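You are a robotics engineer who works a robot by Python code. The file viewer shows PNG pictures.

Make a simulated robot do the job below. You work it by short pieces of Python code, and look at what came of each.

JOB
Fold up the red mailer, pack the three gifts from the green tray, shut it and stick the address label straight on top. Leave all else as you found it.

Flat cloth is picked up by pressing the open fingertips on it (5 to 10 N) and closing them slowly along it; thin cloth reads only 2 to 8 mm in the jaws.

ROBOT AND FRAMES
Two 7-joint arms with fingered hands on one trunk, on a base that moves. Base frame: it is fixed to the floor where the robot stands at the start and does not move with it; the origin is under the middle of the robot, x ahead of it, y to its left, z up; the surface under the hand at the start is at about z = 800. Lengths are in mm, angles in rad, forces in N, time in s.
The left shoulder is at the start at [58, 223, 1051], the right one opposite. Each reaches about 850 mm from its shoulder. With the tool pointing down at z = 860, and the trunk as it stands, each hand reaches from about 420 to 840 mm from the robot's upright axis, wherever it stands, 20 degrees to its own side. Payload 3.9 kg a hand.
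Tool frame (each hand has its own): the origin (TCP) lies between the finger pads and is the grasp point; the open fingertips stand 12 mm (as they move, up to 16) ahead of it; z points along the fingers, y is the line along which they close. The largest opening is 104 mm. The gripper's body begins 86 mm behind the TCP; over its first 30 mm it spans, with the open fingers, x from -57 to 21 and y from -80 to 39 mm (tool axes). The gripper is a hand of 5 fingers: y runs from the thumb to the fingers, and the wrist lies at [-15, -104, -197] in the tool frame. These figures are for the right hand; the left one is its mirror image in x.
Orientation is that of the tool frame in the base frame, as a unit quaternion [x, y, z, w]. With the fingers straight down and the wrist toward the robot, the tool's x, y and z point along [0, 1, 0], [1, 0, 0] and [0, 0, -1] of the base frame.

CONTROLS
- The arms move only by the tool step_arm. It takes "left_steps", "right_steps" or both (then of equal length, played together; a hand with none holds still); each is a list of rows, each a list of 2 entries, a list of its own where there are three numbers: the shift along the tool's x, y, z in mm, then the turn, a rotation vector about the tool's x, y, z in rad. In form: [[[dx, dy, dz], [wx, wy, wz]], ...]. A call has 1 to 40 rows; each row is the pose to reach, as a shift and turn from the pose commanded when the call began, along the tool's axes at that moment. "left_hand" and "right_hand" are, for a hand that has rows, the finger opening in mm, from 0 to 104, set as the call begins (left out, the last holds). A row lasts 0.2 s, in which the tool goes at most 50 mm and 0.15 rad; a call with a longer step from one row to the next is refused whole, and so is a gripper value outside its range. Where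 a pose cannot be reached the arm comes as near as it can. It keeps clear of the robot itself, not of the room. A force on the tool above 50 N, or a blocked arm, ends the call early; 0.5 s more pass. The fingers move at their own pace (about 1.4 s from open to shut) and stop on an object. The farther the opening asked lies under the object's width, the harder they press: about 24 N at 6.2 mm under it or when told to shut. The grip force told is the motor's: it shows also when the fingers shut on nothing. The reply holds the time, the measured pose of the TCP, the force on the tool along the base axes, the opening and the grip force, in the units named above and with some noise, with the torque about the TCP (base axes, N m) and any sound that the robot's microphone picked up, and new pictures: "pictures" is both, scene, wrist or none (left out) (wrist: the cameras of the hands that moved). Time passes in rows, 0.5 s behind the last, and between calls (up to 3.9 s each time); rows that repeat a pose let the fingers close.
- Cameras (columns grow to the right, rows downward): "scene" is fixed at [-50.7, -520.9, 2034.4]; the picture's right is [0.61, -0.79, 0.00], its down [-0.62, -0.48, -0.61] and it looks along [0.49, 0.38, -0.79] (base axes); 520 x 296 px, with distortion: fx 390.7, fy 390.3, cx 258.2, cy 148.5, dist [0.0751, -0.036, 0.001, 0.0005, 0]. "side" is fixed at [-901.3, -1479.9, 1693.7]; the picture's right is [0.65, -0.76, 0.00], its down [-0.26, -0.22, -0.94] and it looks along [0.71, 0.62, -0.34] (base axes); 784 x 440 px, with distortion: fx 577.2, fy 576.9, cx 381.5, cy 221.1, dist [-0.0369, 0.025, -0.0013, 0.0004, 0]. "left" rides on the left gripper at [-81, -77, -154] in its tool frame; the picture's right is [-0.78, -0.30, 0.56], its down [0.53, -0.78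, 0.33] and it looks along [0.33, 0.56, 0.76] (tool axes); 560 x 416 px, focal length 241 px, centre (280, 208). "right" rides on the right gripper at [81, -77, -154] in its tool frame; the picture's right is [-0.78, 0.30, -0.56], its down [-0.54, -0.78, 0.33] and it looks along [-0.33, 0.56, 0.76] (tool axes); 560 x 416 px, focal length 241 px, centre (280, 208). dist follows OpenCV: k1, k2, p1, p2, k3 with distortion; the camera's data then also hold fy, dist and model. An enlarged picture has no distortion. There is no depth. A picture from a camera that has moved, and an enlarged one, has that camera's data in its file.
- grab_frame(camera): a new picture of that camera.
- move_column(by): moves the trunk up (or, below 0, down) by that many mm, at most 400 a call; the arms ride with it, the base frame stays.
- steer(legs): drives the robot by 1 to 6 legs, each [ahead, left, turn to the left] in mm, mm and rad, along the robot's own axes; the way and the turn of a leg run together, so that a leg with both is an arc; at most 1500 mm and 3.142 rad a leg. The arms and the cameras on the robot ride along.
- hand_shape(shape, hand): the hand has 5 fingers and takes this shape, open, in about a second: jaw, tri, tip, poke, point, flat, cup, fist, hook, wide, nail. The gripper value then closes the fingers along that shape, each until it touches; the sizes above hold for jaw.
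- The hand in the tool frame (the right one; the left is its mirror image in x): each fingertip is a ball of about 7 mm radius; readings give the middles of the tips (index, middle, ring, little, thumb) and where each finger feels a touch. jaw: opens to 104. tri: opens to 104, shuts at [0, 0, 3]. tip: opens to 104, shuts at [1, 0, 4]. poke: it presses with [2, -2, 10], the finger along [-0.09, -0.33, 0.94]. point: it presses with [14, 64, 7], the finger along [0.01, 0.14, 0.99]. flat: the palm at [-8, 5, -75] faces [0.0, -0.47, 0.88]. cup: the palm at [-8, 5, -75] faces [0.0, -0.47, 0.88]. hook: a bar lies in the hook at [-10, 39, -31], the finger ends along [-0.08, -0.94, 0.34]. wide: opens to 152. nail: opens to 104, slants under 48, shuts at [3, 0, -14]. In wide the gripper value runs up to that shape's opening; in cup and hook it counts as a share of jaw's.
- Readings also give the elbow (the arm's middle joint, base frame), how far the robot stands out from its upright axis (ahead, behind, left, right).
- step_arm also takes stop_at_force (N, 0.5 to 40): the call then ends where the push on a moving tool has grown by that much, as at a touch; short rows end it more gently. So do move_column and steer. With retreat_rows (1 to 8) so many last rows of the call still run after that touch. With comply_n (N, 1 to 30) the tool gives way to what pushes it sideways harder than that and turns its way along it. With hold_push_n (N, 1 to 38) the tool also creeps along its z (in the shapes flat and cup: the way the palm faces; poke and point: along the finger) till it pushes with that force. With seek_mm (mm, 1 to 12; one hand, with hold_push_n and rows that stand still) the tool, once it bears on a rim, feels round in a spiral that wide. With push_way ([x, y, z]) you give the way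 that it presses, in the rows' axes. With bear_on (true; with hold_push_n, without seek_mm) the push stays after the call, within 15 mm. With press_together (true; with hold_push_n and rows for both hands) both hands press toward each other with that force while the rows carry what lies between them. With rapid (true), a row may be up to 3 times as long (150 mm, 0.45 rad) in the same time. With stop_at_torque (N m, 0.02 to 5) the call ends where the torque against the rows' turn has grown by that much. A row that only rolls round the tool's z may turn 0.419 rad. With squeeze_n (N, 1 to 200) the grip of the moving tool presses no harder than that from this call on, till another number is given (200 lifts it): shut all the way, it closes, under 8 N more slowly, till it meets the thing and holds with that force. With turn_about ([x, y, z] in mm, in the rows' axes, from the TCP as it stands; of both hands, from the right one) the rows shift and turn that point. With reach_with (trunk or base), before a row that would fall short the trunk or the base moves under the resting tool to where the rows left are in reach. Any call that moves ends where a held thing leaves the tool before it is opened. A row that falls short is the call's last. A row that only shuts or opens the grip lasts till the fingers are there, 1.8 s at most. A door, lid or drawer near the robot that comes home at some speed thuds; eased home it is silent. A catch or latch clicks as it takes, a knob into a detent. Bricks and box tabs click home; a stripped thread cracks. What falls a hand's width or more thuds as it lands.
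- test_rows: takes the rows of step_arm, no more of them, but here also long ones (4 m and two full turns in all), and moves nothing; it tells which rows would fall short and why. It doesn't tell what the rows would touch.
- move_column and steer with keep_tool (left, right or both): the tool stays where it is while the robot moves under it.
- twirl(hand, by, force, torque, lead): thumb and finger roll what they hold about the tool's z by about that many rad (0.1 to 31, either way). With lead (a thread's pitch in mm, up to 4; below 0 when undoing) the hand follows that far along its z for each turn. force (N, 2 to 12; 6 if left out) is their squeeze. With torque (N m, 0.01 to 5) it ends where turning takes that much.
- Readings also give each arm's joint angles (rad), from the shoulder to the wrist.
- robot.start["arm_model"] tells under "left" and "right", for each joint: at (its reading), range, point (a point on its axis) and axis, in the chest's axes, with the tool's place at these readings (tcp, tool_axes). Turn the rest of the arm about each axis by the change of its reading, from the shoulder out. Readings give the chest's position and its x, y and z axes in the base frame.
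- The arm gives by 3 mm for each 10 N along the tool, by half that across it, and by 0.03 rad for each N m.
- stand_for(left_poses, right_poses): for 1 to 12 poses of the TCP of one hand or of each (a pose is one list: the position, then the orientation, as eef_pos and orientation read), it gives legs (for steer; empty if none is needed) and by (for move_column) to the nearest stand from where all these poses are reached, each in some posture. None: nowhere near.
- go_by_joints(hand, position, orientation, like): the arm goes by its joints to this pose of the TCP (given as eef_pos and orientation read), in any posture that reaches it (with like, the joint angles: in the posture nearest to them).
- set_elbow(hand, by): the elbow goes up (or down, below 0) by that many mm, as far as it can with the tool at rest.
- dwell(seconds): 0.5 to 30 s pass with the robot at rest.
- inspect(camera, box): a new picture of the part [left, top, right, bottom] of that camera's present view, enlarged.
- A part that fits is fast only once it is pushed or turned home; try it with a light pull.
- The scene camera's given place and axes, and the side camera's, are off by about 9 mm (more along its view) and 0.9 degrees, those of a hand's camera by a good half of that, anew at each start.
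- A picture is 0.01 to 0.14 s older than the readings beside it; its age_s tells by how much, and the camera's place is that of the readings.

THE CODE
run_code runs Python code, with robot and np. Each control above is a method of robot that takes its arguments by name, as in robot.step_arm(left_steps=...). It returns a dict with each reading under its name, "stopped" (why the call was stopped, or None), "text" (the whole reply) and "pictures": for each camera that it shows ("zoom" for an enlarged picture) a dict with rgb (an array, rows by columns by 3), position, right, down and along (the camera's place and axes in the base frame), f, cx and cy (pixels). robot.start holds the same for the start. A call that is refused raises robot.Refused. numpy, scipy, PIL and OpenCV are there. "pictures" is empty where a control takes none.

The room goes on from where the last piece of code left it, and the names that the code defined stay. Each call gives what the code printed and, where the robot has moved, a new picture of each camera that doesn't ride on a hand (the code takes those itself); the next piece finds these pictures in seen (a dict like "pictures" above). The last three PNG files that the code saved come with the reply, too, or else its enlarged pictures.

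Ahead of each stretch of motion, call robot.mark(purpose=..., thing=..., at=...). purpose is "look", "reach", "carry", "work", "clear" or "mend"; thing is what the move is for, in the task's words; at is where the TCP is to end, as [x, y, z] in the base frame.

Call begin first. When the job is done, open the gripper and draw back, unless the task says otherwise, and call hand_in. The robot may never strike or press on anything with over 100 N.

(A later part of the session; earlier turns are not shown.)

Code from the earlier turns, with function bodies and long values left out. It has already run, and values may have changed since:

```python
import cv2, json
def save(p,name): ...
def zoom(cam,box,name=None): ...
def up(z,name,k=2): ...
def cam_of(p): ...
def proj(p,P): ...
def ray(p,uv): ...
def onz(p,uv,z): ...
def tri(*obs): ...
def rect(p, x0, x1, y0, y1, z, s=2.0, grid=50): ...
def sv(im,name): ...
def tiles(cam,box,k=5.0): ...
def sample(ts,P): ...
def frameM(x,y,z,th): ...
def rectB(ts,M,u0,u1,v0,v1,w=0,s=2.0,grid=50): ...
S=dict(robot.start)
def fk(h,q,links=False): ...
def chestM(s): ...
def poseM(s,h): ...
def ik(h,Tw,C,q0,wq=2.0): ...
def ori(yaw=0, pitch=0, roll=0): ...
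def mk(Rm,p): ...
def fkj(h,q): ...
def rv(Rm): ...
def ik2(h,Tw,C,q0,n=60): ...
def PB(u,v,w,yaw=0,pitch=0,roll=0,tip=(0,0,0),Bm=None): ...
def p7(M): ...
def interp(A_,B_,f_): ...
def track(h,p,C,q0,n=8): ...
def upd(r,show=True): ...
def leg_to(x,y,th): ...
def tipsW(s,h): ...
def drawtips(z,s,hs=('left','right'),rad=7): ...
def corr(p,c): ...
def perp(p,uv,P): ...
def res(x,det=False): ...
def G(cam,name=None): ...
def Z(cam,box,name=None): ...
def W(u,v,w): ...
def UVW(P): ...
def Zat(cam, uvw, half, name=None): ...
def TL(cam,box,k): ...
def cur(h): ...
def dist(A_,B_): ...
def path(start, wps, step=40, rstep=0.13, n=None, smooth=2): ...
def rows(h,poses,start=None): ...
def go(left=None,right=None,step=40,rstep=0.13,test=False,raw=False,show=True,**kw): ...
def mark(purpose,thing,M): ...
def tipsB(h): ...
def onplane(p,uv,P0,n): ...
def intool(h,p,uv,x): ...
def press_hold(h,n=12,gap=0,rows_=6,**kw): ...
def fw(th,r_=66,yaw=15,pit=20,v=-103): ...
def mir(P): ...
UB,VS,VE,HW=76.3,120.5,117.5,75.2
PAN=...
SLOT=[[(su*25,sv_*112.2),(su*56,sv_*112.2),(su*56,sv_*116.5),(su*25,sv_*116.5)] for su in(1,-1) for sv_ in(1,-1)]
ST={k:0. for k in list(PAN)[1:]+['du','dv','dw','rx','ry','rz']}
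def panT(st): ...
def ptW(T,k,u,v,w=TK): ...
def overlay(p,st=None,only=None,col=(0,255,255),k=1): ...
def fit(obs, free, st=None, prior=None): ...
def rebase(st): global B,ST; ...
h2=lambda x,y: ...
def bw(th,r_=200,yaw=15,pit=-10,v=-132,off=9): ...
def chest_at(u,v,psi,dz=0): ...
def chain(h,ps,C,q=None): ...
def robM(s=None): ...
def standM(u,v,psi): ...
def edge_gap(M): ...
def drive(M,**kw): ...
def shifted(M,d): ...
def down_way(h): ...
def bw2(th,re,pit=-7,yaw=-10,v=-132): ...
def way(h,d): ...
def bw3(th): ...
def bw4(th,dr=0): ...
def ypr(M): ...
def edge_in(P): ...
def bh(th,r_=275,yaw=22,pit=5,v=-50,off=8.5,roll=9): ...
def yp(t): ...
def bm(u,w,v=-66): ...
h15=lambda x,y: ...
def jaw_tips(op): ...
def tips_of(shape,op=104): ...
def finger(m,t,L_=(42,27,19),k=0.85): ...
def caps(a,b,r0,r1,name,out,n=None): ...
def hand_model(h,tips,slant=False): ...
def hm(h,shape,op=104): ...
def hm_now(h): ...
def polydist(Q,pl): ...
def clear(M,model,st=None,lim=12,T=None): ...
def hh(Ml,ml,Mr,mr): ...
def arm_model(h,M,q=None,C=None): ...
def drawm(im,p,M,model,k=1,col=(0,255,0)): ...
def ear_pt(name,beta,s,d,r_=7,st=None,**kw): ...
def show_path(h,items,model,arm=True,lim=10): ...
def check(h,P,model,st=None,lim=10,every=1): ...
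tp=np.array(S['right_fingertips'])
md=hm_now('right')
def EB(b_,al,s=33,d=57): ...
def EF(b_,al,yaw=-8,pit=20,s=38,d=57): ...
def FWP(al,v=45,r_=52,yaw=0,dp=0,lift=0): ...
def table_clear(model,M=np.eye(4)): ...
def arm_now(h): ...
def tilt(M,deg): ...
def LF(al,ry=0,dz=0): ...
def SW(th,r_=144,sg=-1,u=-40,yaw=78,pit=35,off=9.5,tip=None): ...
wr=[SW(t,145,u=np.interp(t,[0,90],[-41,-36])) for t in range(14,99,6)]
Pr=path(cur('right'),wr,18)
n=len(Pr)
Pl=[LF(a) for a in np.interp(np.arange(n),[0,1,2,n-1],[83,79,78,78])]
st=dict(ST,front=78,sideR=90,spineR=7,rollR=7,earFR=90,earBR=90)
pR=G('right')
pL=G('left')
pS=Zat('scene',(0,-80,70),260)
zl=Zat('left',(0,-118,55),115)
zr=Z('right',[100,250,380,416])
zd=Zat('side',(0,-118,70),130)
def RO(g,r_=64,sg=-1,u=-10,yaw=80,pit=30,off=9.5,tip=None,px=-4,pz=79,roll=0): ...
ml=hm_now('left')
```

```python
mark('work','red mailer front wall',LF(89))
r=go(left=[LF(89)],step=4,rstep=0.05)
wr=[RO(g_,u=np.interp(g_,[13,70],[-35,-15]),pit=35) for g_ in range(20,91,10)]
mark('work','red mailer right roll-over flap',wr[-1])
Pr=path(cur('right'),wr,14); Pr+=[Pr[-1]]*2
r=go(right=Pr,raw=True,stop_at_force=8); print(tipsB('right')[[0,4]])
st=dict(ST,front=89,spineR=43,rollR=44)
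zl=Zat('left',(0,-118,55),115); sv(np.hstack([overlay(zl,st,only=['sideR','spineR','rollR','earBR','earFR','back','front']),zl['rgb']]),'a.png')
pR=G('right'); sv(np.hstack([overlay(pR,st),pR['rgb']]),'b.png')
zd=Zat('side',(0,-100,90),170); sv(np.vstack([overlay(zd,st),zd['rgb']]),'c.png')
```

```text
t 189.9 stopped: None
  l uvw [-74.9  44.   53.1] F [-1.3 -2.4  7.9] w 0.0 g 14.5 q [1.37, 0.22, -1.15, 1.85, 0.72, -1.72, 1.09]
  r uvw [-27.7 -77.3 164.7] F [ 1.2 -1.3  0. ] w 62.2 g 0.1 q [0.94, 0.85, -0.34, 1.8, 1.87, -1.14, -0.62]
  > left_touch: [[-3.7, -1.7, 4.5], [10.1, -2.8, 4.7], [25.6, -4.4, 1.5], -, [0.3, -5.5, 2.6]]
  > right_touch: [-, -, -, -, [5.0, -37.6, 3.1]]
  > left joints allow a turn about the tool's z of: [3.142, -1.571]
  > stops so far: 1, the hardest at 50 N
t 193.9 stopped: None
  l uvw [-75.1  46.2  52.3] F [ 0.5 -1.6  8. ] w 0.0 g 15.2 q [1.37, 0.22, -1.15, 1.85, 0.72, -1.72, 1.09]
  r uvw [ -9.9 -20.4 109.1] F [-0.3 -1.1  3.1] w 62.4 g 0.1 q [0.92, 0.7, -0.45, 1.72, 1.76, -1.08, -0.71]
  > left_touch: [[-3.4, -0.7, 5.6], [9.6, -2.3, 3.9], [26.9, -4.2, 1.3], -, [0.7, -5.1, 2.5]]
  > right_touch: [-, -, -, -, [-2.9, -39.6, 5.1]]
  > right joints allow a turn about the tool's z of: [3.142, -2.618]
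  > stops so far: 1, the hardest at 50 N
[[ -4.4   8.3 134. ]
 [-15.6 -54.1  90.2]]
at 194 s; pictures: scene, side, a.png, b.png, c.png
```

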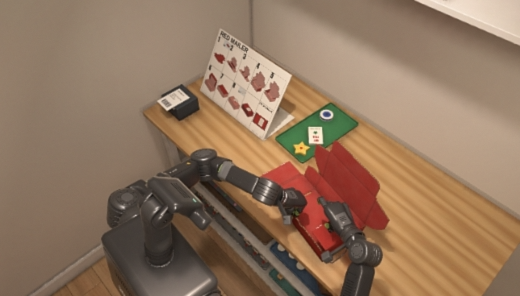

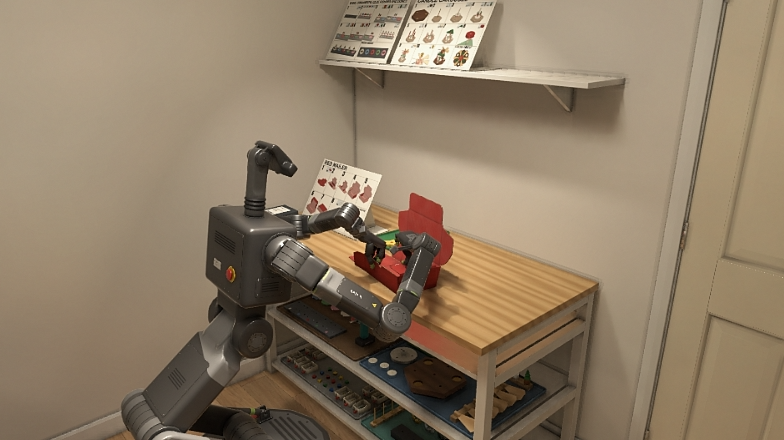

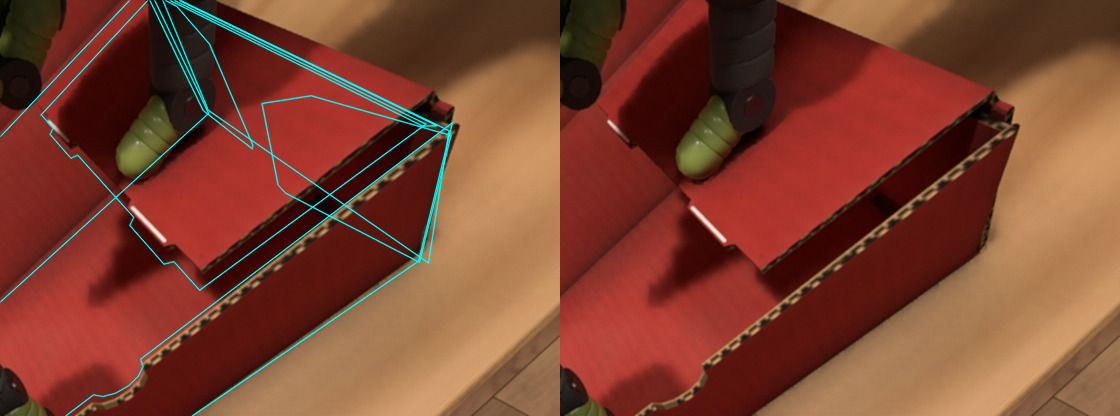

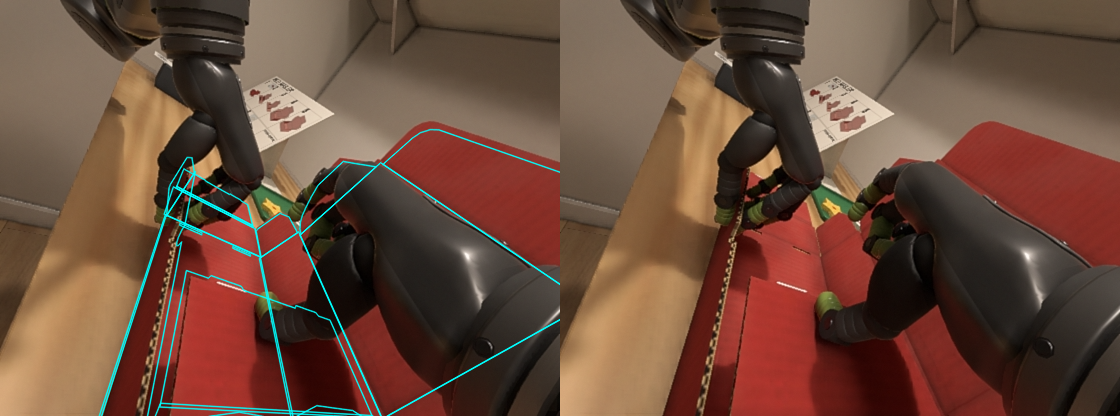

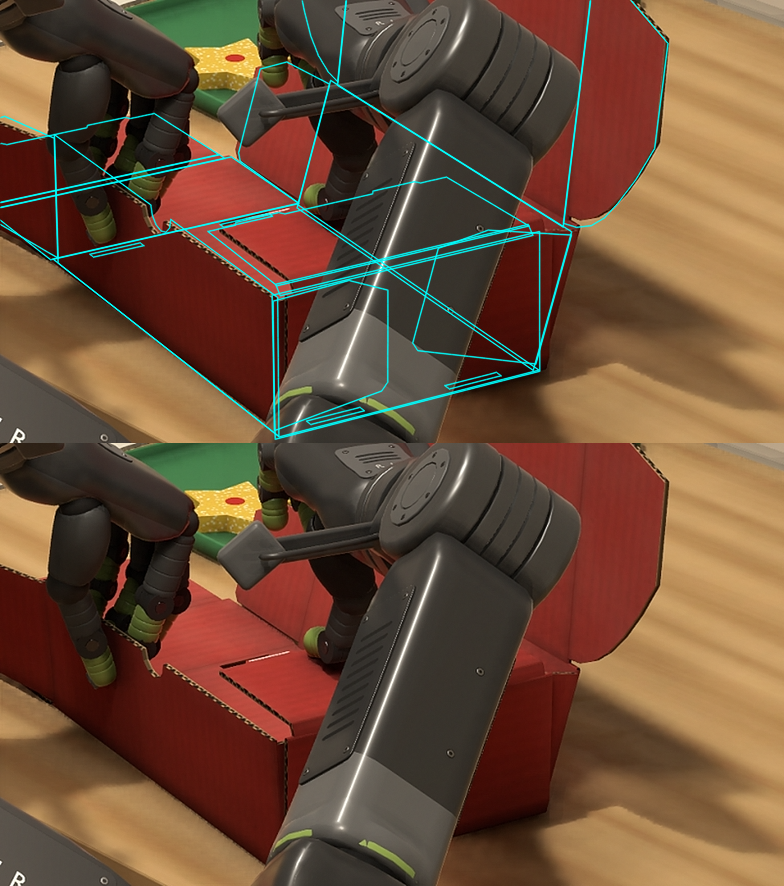

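```python
wr=[RO(g_,r_,u=-15,pit=33,pz=82) for g_,r_ in((96,60),(100,58.5),(104,57.5),(108,57))]
mark('work','red mailer right roll-over flap',wr[-1])
Pr=wr+[wr[-1]]*4
r=go(right=Pr,raw=True,stop_at_force=5); print(tipsB('right')[[0,4]])
st=dict(ST,front=89,sideR=91,spineR=20,rollR=86)
zl=Zat('left',(0,-118,55),115); sv(np.hstack([overlay(zl,st,only=['sideR','spineR','rollR','earBR','earFR','back','front']),zl['rgb']]),'a.png')
zd=Zat('side',(0,-100,90),170); sv(np.vstack([overlay(zd,st),zd['rgb']]),'c.png')
```

```text
t 195.3 stopped: stopped in row 4 (right hand): the force on the tool changed by as much as was asked; the commanded pose now lies on the row's line, as far along as the tool got
  l uvw [-73.8  47.6  53.4] F [-0.   0.4  2.4] w 0.0 g 15.1 q [1.38, 0.21, -1.15, 1.85, 0.72, -1.73, 1.09]
  r uvw [ -9.  -22.7 101.6] F [-0.7  1.3  5.1] w 61.8 g 0.1 q [0.94, 0.7, -0.46, 1.7, 1.75, -1.1, -0.7]
  > left_touch: [[-7.0, -1.3, 5.0], [9.5, -3.1, 4.7], [27.5, -5.2, 0.4], -, [-1.2, -5.2, 2.0]]
  > right_touch: [-, -, -, -, [-1.7, -43.8, 1.3]]
  > right joints allow a turn about the tool's z of: [3.142, -2.443]
  > stops so far: 1, the hardest at 50 N
  > stopped in row 4 (right hand): the force on the tool changed by as much as was asked; the commanded pose now lies on the row's line, as far along as the tool got
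[[ -3.    6.6 125.6]
 [-14.9 -56.9  83.7]]
at 196 s; pictures: scene, side, a.png, c.png
```

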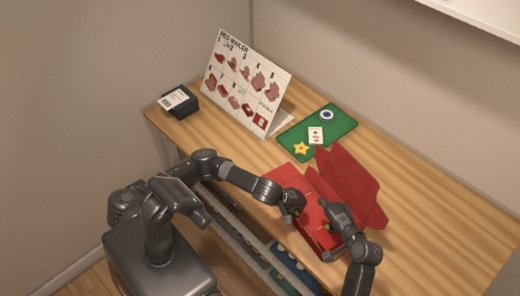

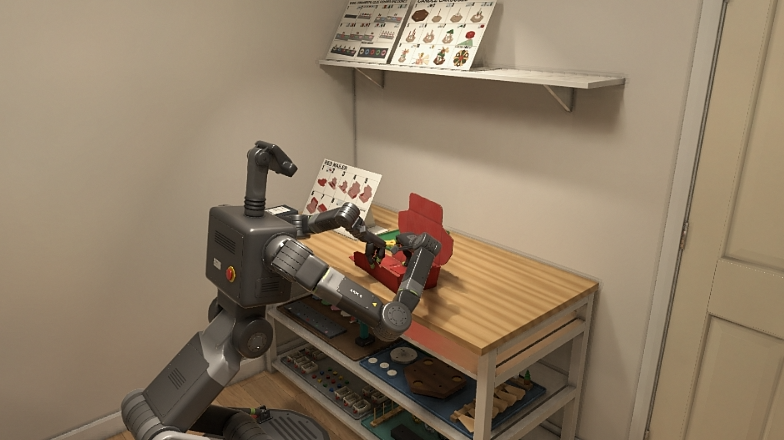

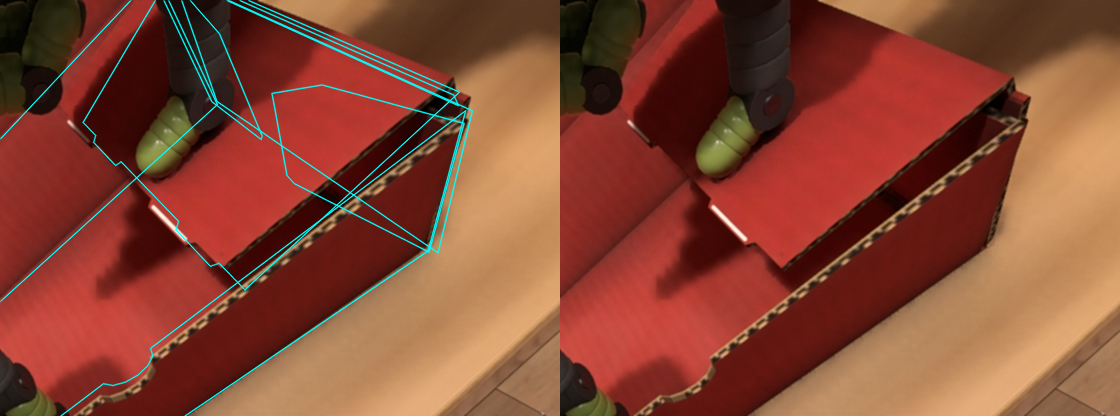

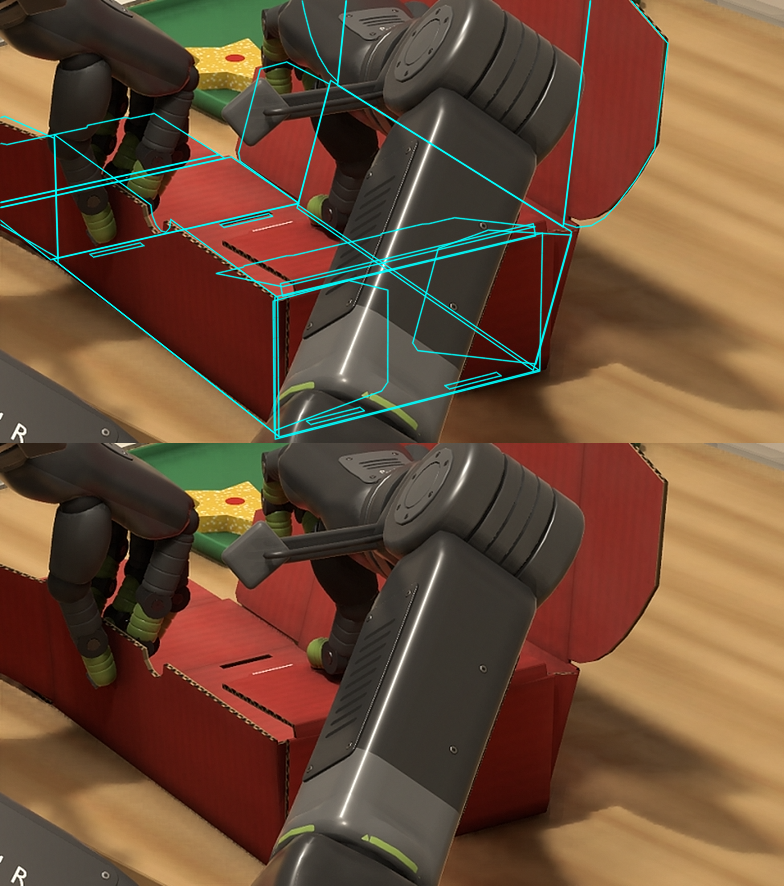

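```python
import inspect as _insp
print(S.get('text','')[:2500])
print(ST)
print(PAN)
a=G('scene','a_scene.png'); b=G('left','a_left.png'); c=G('right','a_right.png')
```

```text
t: 195.3
left_eef_pos: [532.5, -204.3, 854.0]
left_orientation: [0.841, 0.54, -0.012, -0.015]
left_force: [0.1, 0.4, 2.4]
left_moment: [-0.01, 0.0, -0.01]
left_gripper_width: 0.0
left_grip_force: 15.1
left_shape: jaw
left_fingertips: [[-7.5, 3.3, 3.7], [11.5, 3.1, 4.8], [28.1, 1.2, -0.1], [41.3, 2.0, -12.6], [-0.8, -10.1, 2.8]]
left_touch: [[-7.0, -1.3, 5.0], [9.5, -3.1, 4.7], [27.5, -5.2, 0.4], -, [-1.2, -5.2, 2.0]]
left_joint angles: [1.377, 0.213, -1.152, 1.848, 0.716, -1.73, 1.089]
left_elbow: [463.7, 129.6, 943.1]
right_eef_pos: [568.9, -292.8, 902.2]
right_orientation: [0.253, 0.925, 0.275, 0.071]
right_force: [-0.2, 1.5, 5.1]
right_moment: [-0.15, 0.09, 0.0]
right_gripper_width: 61.8
right_grip_force: 0.1
right_shape: nail
right_fingertips: [[-0.5, 38.2, -3.8], [-9.8, -2.7, -46.7], [-25.0, -7.7, -55.0], [-37.1, -9.3, -61.3], [-0.3, -38.8, -3.9]]
right_touch: [-, -, -, -, [-1.7, -43.8, 1.3]]
right_joint angles: [0.935, 0.702, -0.463, 1.703, 1.747, -1.1, -0.7]
right_elbow: [222.5, -537.3, 878.1]
right joints allow a turn about the tool's z of: [3.142, -2.443]
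trunk travel left (down, up): [-174.0, 218.0]
robot x, y, heading: [59.0, -74.4, -0.182]
stands out: [597.0, 424.0, 338.0, 508.0]
chest position: [73.4, -77.1, 1056.4]
chest axes: [[0.9693, -0.1775, -0.17], [0.1802, 0.9836, 0.0007], [0.1671, -0.0313, 0.9854]]
stops so far: 1, the hardest at 50 N
stopped in row 4 (right hand): the force on the tool changed by as much as was asked; the commanded pose now lies on the row's line, as far along as the tool got
{'front': 79, 'back': 74, 'lid': 10.31206182434319, 'tuck': 0, 'earFL': -7.136995179024366, 'earBL': -1.8181902622339448, 'sideL': 0.0, 'spineL': 0.0, 'rollL': 0.0, 'flapL': -1.251641969792498, 'earFR': 98, 'earBR': 98, 'sideR': 93, 'spineR': 5, 'rollR': 5, 'flapR': -0.23434550242329105, 'du': 0.0, 'dv': 0.0, 'dw': 0, 'rx': 0, 'ry': 0, 'rz': 0.0}
{'base': (None, None, None, [(-76.3, 120.5), (76.3, 120.5), (76.3, -120.5), (-76.3, -120.5)]), 'front': ('base', (-76.3, 0), (-1, 0), [(-76.3, 117.5), (-151.5, 117.5), (np.float64(-151.5), np.float64(10.5)), (np.float64(-146.25), np.float64(9.093266739736606)), (np.float64(-142.4067332602634), np.float64(5.250000000000001)), (np.float64(-141.0), np.float64(6.429395695523604e-16)), (np.float64(-142.4067332602634), np.float64(-5.249999999999997)), (np.float64(-146.25), np.float64(-9.093266739736604)), (np.float64(-151.5), np.float64(-10.5)), (-151.5, -117.5), (-76.3, -117.5)]), 'back': ('base', (76.3, 0), (1, 0), [(76.3, 117.5), (151.5, 117.5), (151.5, -117.5), (76.3, -117.5)]), 'lid': ('back', (151.5, 0), (1, 0), [(151.5, 110), (301.7, 110), (301.7, -110), (151.5, -110)]), 'tuck': ('lid', (301.7, 0), (1, 0), [(301.7, 104.5), (348, 104.5), (358, 102), (366, 94), (369, 84), (369, -84), (366, -94), (358, -102), (348, -104.5), (301.7, -104.5)]), 'earFL': ('front', (0, 117.5), (0, 1),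 [(-79.3, 117.5), (-79.3, 186), (-83, 189.9), (-133.7, 189.9), (-146.3, 165), (-149.3, 117.5)]), 'earBL': ('back', (0, 117.5), (0, 1), [(79.3, 117.5), (79.3, 186), (83, 189.9), (133.7, 189.9), (146.3, 165), (149.3, 117.5)]), 'sideL': ('base', (0, 120.5), (0, 1), [(-77.8, 120.5), (-77.8, 196.4), (77.8, 196.4), (77.8, 120.5)]), 'spineL': ('sideL', (0, 196.4), (0, 1), [(-73.5, 196.4), (-73.5, 202.6), (73.5, 202.6), (73.5, 196.4)]), 'rollL': ('spineL', (0, 202.6), (0, 1), [(-73.3, 202.6), (-70.8, 275.3), (-55, 275.3), (-53, 278.3), (-28, 278.3), (-26, 275.3), (26, 275.3), (28, 278.3), (53, 278.3), (55, 275.3), (70.8, 275.3), (73.3, 202.6)]), 'flapL': ('lid', (0, 110), (0, 1), [(153.5, 110), (155.5, 121), (161, 133), (169, 143), (180, 152), (197, 164), (217.4, 175.5), (271.6, 175.5), (294, 110)]), 'earFR': ('front', (0, -117.5), (0, -1), [(-79.3, -117.5), (-79.3, -186), (-83, -189.9), (-133.7, -189.9), (-146.3, -165), (-149.3, -117.5)]), 'earBR': ('back', (0, -117.5), (0, -1), [(79.3, -117.5), (79.3, -186), (83, -189.9), (133.7, -189.9), (146.3, -165), (149.3, -117.5)]), 'sideR': ('base', (0, -120.5), (0, -1), [(-77.8, -120.5), (-77.8, -196.4), (77.8, -196.4), (77.8, -120.5)]), 'spineR': ('sideR', (0, -196.4), (0, -1), [(-73.5, -196.4), (-73.5, -202.6), (73.5, -202.6), (73.5, -196.4)]), 'rollR': ('spineR', (0, -202.6), (0, -1), [(-73.3, -202.6), (-70.8, -275.3), (-55, -275.3), (-53, -278.3), (-28, -278.3), (-26, -275.3), (26, -275.3), (28, -278.3), (53, -278.3), (55, -275.3), (70.8, -275.3), (73.3, -202.6)]), 'flapR': ('lid', (0, -110), (0, -1), [(153.5, -110), (155.5, -121), (161, -133), (169, -143), (180, -152), (197, -164), (217.4, -175.5), (271.6, -175.5), (294, -110)])}
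at 196 s; pictures: a_scene.png, a_left.png, a_right.png
```

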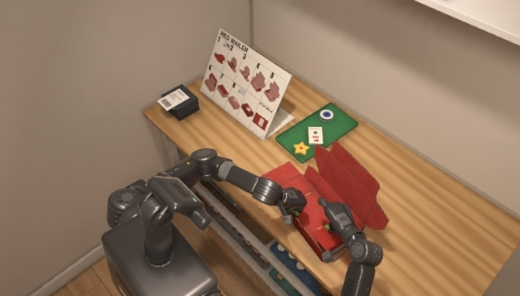

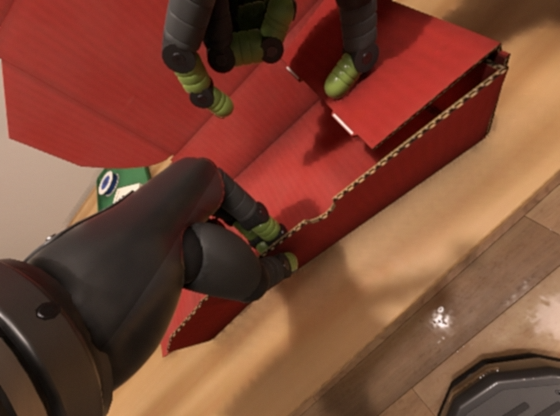

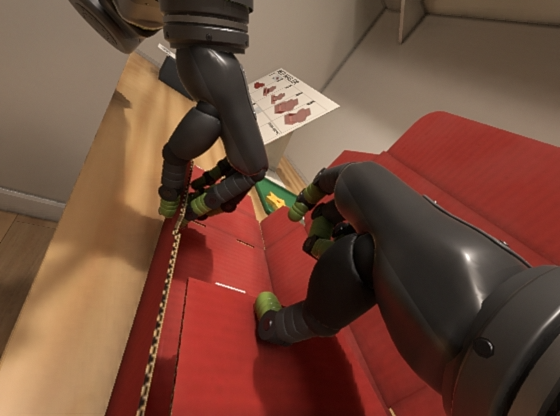

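```python
import dis
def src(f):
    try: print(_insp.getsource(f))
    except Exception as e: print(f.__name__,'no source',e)
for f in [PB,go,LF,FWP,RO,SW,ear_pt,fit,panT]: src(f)
z1=Zat('scene',(20,0,40),45,'z_scene.png')
z2=Zat('side',(20,0,40),50,'z_side.png')
z3=Z('left',[200,0,540,250],'z_left.png')
```

```text
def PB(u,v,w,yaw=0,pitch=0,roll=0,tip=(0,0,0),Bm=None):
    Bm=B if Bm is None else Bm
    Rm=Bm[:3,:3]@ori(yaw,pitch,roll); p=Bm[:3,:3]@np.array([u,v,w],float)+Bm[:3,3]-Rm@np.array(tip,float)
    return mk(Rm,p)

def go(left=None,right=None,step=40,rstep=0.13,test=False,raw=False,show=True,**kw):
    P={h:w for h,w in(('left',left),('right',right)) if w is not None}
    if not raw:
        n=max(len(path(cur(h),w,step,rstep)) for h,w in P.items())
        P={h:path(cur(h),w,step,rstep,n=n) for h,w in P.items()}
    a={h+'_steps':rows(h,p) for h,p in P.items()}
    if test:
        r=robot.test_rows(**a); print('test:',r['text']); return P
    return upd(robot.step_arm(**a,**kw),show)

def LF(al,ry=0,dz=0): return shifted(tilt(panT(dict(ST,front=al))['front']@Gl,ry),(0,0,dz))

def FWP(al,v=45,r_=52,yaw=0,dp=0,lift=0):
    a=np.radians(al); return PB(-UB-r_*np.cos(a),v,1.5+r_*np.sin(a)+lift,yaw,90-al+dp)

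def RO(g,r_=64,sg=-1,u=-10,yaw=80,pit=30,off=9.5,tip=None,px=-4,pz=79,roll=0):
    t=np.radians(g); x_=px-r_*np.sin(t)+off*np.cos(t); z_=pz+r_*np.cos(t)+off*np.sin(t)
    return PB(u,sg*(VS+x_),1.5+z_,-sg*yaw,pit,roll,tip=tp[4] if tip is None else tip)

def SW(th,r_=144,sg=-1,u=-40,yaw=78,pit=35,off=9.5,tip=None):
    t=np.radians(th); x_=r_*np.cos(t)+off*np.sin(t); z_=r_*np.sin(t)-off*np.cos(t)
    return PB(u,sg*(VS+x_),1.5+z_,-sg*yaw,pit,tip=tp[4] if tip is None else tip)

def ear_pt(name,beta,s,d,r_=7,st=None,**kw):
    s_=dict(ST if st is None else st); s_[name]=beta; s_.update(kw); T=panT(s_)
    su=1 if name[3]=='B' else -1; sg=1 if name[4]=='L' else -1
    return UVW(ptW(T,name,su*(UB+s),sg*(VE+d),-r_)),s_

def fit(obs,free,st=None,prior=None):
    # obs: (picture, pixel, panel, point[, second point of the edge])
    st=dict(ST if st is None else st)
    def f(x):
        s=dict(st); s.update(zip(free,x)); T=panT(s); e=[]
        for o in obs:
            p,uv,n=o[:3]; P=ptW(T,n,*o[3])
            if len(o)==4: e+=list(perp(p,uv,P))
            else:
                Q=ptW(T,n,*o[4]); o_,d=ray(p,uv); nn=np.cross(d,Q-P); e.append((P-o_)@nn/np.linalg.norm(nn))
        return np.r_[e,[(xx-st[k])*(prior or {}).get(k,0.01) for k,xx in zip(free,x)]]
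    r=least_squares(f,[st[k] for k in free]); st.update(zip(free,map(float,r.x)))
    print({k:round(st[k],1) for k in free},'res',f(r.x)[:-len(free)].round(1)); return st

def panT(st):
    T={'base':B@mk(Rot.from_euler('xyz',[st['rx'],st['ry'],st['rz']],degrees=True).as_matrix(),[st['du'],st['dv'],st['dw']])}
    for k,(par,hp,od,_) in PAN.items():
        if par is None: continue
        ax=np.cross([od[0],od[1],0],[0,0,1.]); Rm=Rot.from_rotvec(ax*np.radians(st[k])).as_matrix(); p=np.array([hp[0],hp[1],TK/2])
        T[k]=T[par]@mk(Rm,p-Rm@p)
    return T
at 196 s; pictures: z_scene.png, z_side.png, z_left.png
```

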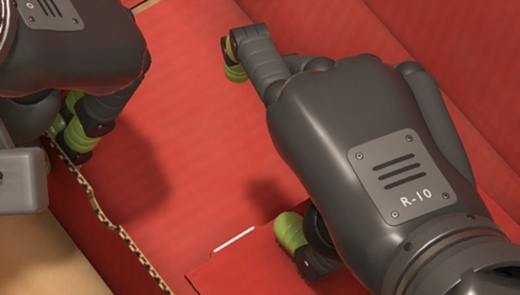

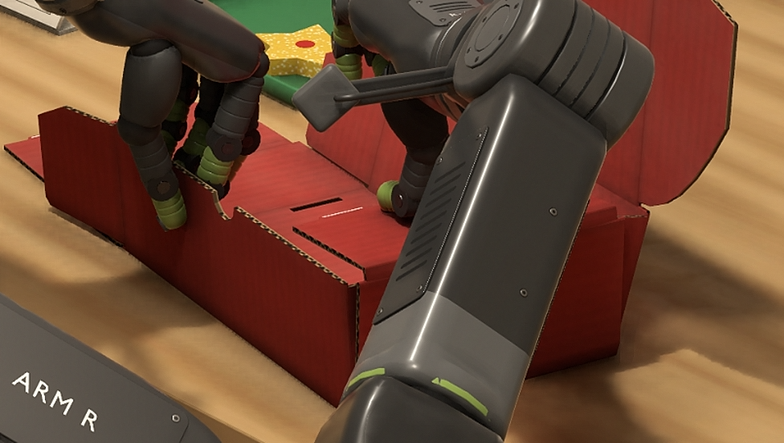

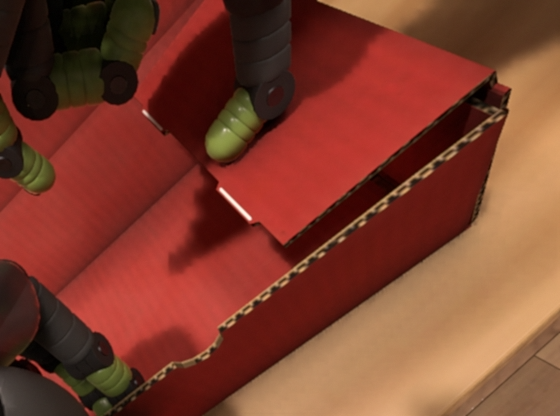

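```python
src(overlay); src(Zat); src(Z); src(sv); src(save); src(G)
st=dict(ST,front=89,sideR=92,spineR=10,rollR=88,earFR=92,earBR=92)
pl=G('left'); pr=G('right')
```

```text
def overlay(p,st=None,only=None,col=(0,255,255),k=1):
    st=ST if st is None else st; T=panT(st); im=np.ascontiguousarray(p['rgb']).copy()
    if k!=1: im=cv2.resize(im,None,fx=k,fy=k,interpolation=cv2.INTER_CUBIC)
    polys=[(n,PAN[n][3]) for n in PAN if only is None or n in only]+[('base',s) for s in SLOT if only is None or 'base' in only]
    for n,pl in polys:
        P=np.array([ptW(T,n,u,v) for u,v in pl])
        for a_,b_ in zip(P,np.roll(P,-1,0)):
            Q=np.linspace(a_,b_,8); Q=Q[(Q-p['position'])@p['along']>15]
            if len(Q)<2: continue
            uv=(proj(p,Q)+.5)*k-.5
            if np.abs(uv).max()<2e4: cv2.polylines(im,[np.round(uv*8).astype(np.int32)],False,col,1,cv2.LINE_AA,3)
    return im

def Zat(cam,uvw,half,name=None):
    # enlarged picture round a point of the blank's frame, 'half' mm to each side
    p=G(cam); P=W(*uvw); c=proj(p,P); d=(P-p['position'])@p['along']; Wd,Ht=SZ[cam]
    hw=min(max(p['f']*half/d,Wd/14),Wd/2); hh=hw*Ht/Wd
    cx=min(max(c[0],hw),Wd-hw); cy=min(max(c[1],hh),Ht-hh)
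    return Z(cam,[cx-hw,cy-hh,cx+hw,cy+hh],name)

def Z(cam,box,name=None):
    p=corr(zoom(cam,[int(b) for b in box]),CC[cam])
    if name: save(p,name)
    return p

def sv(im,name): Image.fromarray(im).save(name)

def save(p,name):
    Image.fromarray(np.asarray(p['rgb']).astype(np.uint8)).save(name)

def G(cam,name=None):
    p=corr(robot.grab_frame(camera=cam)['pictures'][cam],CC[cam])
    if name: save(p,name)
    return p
at 196 s; pictures: none, as the robot has not moved
```

```python
sv(overlay(pl,st,k=2),'o_l.png'); sv(overlay(pr,st,k=2),'o_r.png'); sv(overlay(z2,st,k=1.5),'o_s.png')
```

```text
at 196 s; pictures: o_l.png, o_r.png, o_s.png
```

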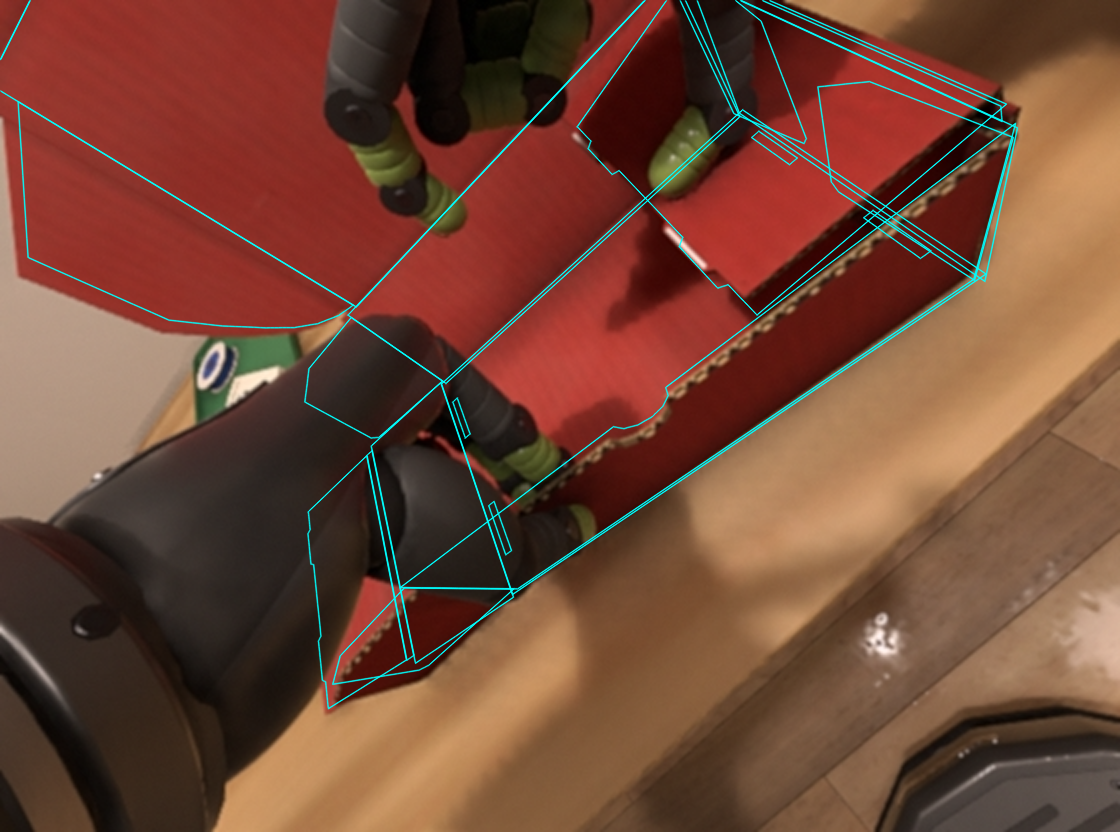

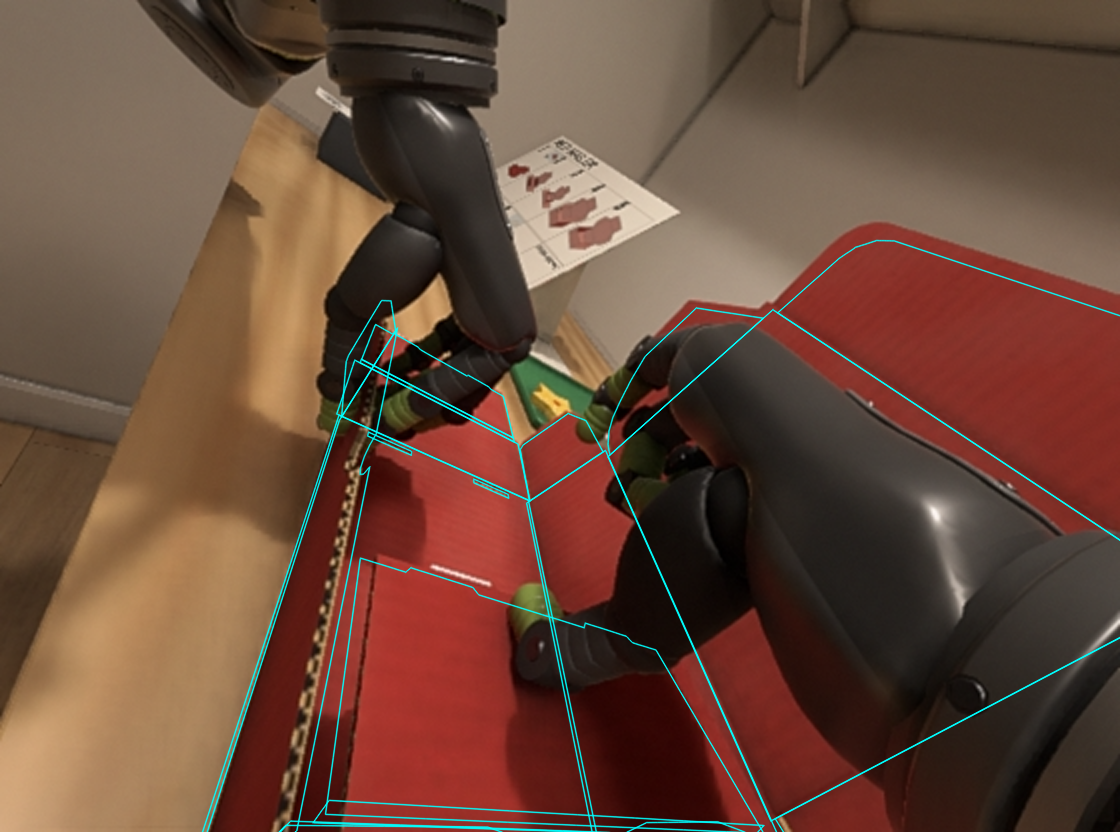

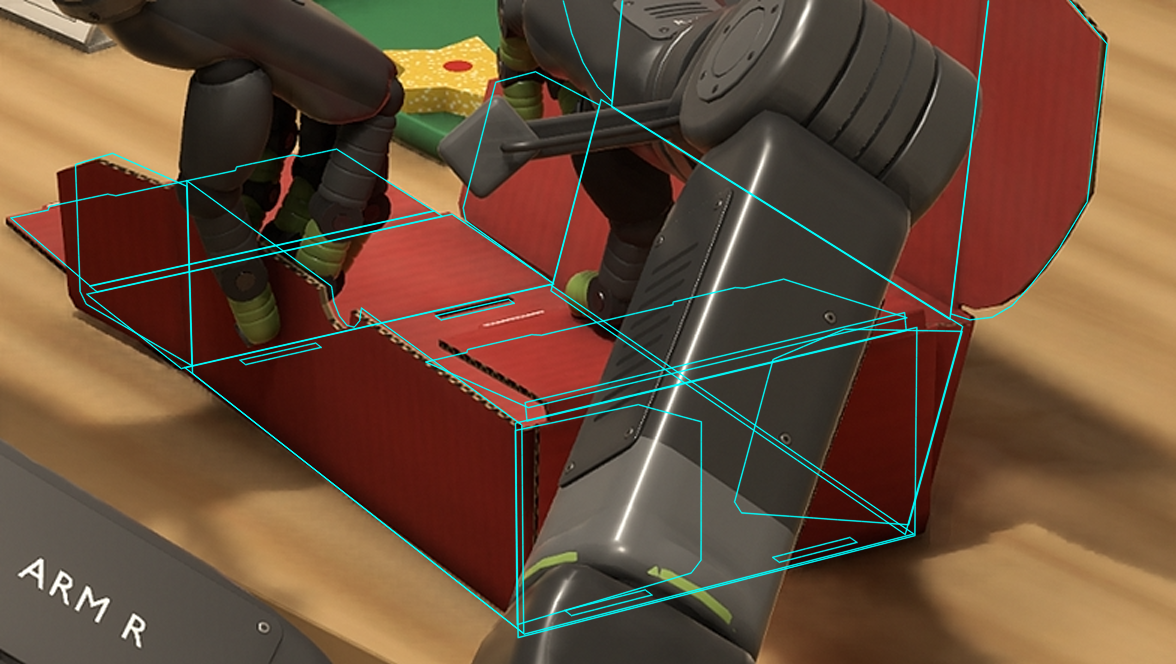

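```python
za=Z('left',[400,20,540,124],'za.png'); zb=Z('right',[110,200,300,341],'zb.png'); zc=Z('left',[130,230,300,356],'zc.png')
```

```text
at 196 s; pictures: za.png, zb.png, zc.png
```

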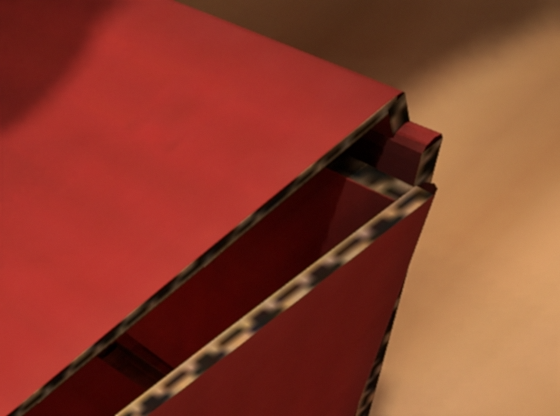

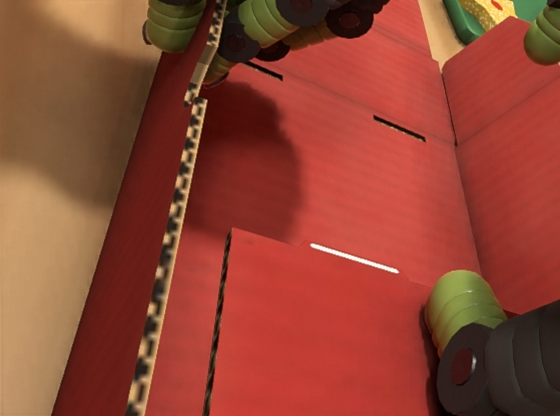

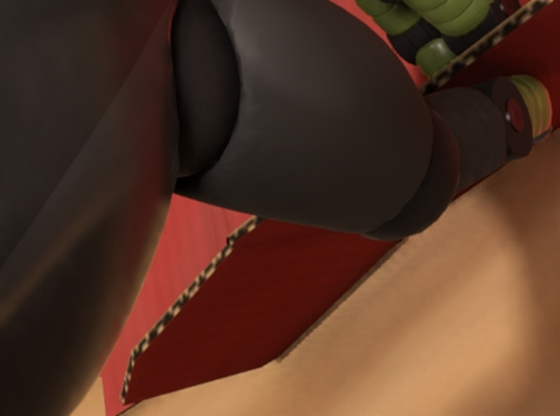

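```python
print(SLOT)
obs=[(za,(435,190),'front',(-151.5,-117.5,0)),(za,(441,137),'sideR',(-77.8,-196.4,0)),(za,(401,93),'rollR',(-73.3,-202.6,0)),
(zb,(232,229),'rollR',(-70.8,-275.3,0)),(zb,(206,99),'front',(-151.5,-10.5,3)),
(zb,(374,118),'base',(26,114.3,3)),(zb,(424,139),'base',(55,114.3,3)),(zb,(282,78),'base',(-26,114.3,3)),
(z2,(355,286),'front',(-151.5,-117.5,0)),(z2,(620,355),'sideR',(77.8,-120.5,0)),
(z3,(287,245),'rollR',(-70.8,-275.3,0)),(z3,(472,225),'front',(-76.3,-117.5,0)),
(z3,(300,342),'front',(-76.3,-117.5,0),(-76.3,117.5,0)),
(zb,(80,312),'front',(-76.3,-117.5,0),(-76.3,117.5,0)),(zb,(480,270),'back',(76.3,-117.5,3),(76.3,117.5,3)),
(zb,(143,415),'front',(-151.5,-117.5,3),(-151.5,117.5,3)),
(z2,(293,228),'rollR',(-70.8,-275.3,0)),
(z2,(649,211),'back',(151.5,-117.5,0)),(zb,(443,66),'back',(76.3,117.5,3),(151.5,117.5,3))]
st1=fit(obs[:-1],['du','dv','rz','front','sideR','spineR','rollR','back'],st)
```

```text
[[(25, 112.2), (56, 112.2), (56, 116.5), (25, 116.5)], [(25, -112.2), (56, -112.2), (56, -116.5), (25, -116.5)], [(-25, 112.2), (-56, 112.2), (-56, 116.5), (-25, 116.5)], [(-25, -112.2), (-56, -112.2), (-56, -116.5), (-25, -116.5)]]
{'du': 2.9, 'dv': 0.5, 'rz': 1.0, 'front': 86.0, 'sideR': 91.5, 'spineR': 5.3, 'rollR': 91.3, 'back': 75.3} res [ 2.  -2.8 -0.8 -1.1 -1.  -1.6  0.3 -0.8  2.3 -0.1  0.8  0.1 -0.5 -0.2
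 -0.7 -0.3 -4.9 -0.5 -0.6  0.  -0.1 -0.6 -0.9  0.2 -1.3  1.1 -1.   2.3
 -1.   1.1 -0.1  1.4]
at 196 s; pictures: none, as the robot has not moved
```

```python
rebase(st1)
Gl=np.linalg.inv(panT(ST)['front'])@cur('left')
print(tipsB('right').round(0))
def FLP(back,lid,flap=0,s=85,v=-152,off=7.5,sg=-1):
    T=panT(dict(ST,back=back,lid=lid,flapR=flap,flapL=flap)); return UVW(ptW(T,'flapR' if sg<0 else 'flapL',151.5+s,v,-off))
print(FLP(75,10),FLP(92,10),FLP(92,18,5))
rest=dict(ST,sideR=65,spineR=10,rollR=50); rest2=dict(ST,sideR=78,spineR=10,rollR=60)
o=dict(yaw=15,pitch=5,roll=60)
p0=FLP(75,10,off=22)
A1=PB(-18,-85,122,80,35,tip=tp[4]); A2=PB(-15,-170,150,70,38,10,tip=tp[4])
A3=PB(70,-215,178,30,15,45,tip=tp[0]); A4=PB(p0[0],-205,p0[2],**o,tip=tp[0]); A5=PB(p0[0],-152,p0[2],**o,tip=tp[0])
A6=PB(*FLP(92,14,3),**o,tip=tp[0])
P=path(cur('right'),[A1,A2,A3,A4,A5])
print(len(P))
for s_ in(rest,rest2): check('right',P[3:],md,s_)
show_path('right',[(i,M,rest) for i,M in enumerate(P)]+[('end',A6,dict(rest,back=92,lid=14,flapR=3))],md)
go(right=P+[A6],raw=True,test=True);
```

```text
B [ 588.1 -275.1  800.6] -19.31
[[ -6.   6. 126.]
 [ -8. -52. 139.]
 [  6. -64. 143.]
 [ 17. -71. 148.]
 [-19. -57.  84.]]
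[ 112.13718261 -152.          158.02976979] [  64.80639254 -152.          161.66794147] [  49.58911338 -152.624579    158.34255202]
15
right 12 rows; ik 0 {'flapR': (-2, 'middle2', 11)}
right 12 rows; ik 0 {'flapR': (-2, 'middle2', 11)}
0 ik 0 q4 1.7 q6 -1.1 {'rollR': (5, 'thumb1')}
1 ik 0 q4 1.7 q6 -1.2 {'rollR': (-4, 'thumb2')}
2 ik 0 q4 1.7 q6 -1.2 {'rollR': (8, 'thumb3')}
3 ik 0 q4 1.6 q6 -1.2 {}
4 ik 0 q4 1.6 q6 -1.2 {}
5 ik 0 q4 1.6 q6 -1.1 {}
6 ik 0 q4 1.6 q6 -1.1 {}
7 ik 0 q4 1.6 q6 -1.1 {}
8 ik 0 q4 1.5 q6 -1.1 {}
9 ik 0 q4 1.5 q6 -1.2 {}
10 ik 0 q4 1.5 q6 -1.2 {}
11 ik 0 q4 1.4 q6 -1.2 {}
12 ik 0 q4 1.3 q6 -1.2 {}
13 ik 0 q4 1.3 q6 -1.1 {}
14 ik 0 q4 1.3 q6 -1.1 {'flapR': (-2, 'middle2')}
end ik 0 q4 1.7 q6 -0.9 {'flapR': (-4, 'middle1')}
test: every row is in reach
right fingertips at the last pose, as now bent (base frame): [[592.0, -437.0, 960.0], [544.0, -474.0, 972.0], [539.0, -488.0, 962.0], [535.0, -499.0, 954.0], [515.0, -428.0, 957.0]]
at 196 s; pictures: scene, side
```

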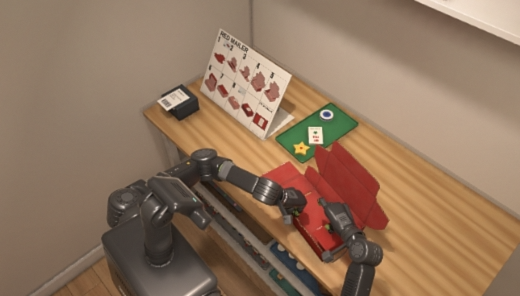

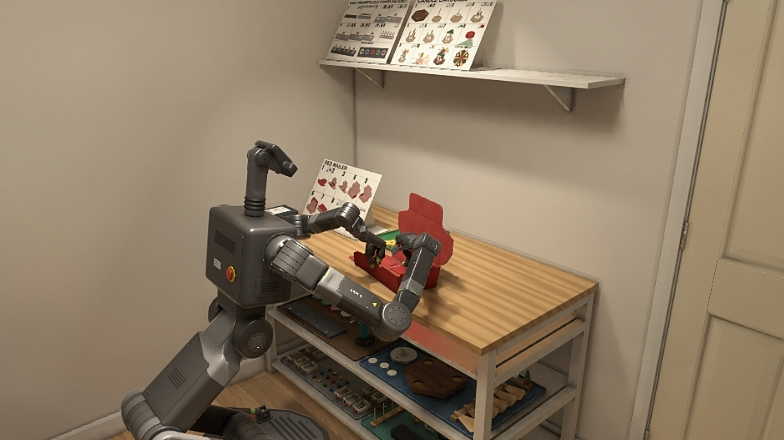

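```python
tj=tips_of('jaw',104); mj=hm('right','jaw',104); print(np.round(tj,0))
o=dict(yaw=12,pitch=5,roll=62)
A3=PB(p0[0],-212,p0[2]+12,**o,tip=tj[0]); A5=PB(p0[0],-152,p0[2]+12,**o,tip=tj[0]); q_=FLP(92,14,3,s=97)
A6=PB(*q_,**o,tip=tj[0])
show_path('right',[('A3',A3,rest),('A5',A5,rest),('A6',A6,dict(rest2,back=92,lid=14,flapR=3))],mj,lim=25)
P=path(cur('right'),[A1,A2,A3])
check('right',P[3:],md,rest)
n=len(P); Pl=[interp(cur('left'),LF(88,dz=-1.5),min(1,(i+1)/3)) for i in range(n)]
print(n,dist(cur('left'),LF(88,dz=-1.5)))
mark('reach','lid of the red mailer',A3)
go(left=Pl,right=P,raw=True)
upd(robot.hand_shape(shape='jaw',hand='right'))
pl=G('left','a_left.png'); pr=G('right','a_right.png'); z2=Zat('side',(20,-40,100),200,'z_side.png')
```

```text
[[  6.  59.   3.]
 [-11.  59.   4.]
 [-28.  60.   0.]
 [-43.  57. -19.]
 [  0. -60.   2.]]
A3 ik 0 q4 1.4 q6 -1.1 {}
A5 ik 0 q4 1.5 q6 -1.0 {'flapR': (16, 'index3')}
A6 ik 0 q4 1.8 q6 -0.8 {'flapR': (-2, 'ring3')}
right 11 rows; ik 0 {'flapR': (9, 'index2', 6)}
14 (np.float64(2.367506955495944), np.float64(0.03454600658485706))
t 198.9 stopped: None
  l uvw [-75.   48.1  52.8] F [-0.4  0.7  4. ] w 0.0 g 14.3 q [1.42, 0.22, -1.19, 1.82, 0.78, -1.7, 1.11]
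  r uvw [  70.4 -225.7  160.5] F [-0.3  0.9  0.1] w 62.1 g 0.1 q [0.96, 1.02, -0.37, 1.36, 1.96, -1.08, 0.34]
  > left_touch: [[-7.5, -1.5, 5.0], [9.7, -2.6, 3.5], [26.5, -4.4, 1.1], -, [0.3, -4.7, 1.8]]
  > left joints allow a turn about the tool's z of: [2.793, -2.094]
  > right joints allow a turn about the tool's z of: [1.92, -1.222]
  > stops so far: 1, the hardest at 50 N
t 199.8 stopped: None
  l uvw [-74.9  48.1  52.8] F [-0.7 -0.9  4.3] w 0.0 g 15.3 q [1.42, 0.22, -1.19, 1.82, 0.78, -1.7, 1.11]
  r uvw [  70.7 -226.   160.9] F [ 0.6 -0.2 -0.4] w 96.5 g 0.1 q [0.96, 1.02, -0.37, 1.36, 1.96, -1.08, 0.34]
  > left_touch: [[-7.0, -0.2, 4.5], [9.2, -3.4, 3.8], [26.2, -5.5, 1.2], -, [0.0, -4.7, 0.6]]
  > stops so far: 1, the hardest at 50 N
at 202 s; pictures: scene, side, a_left.png, a_right.png, z_side.png
```

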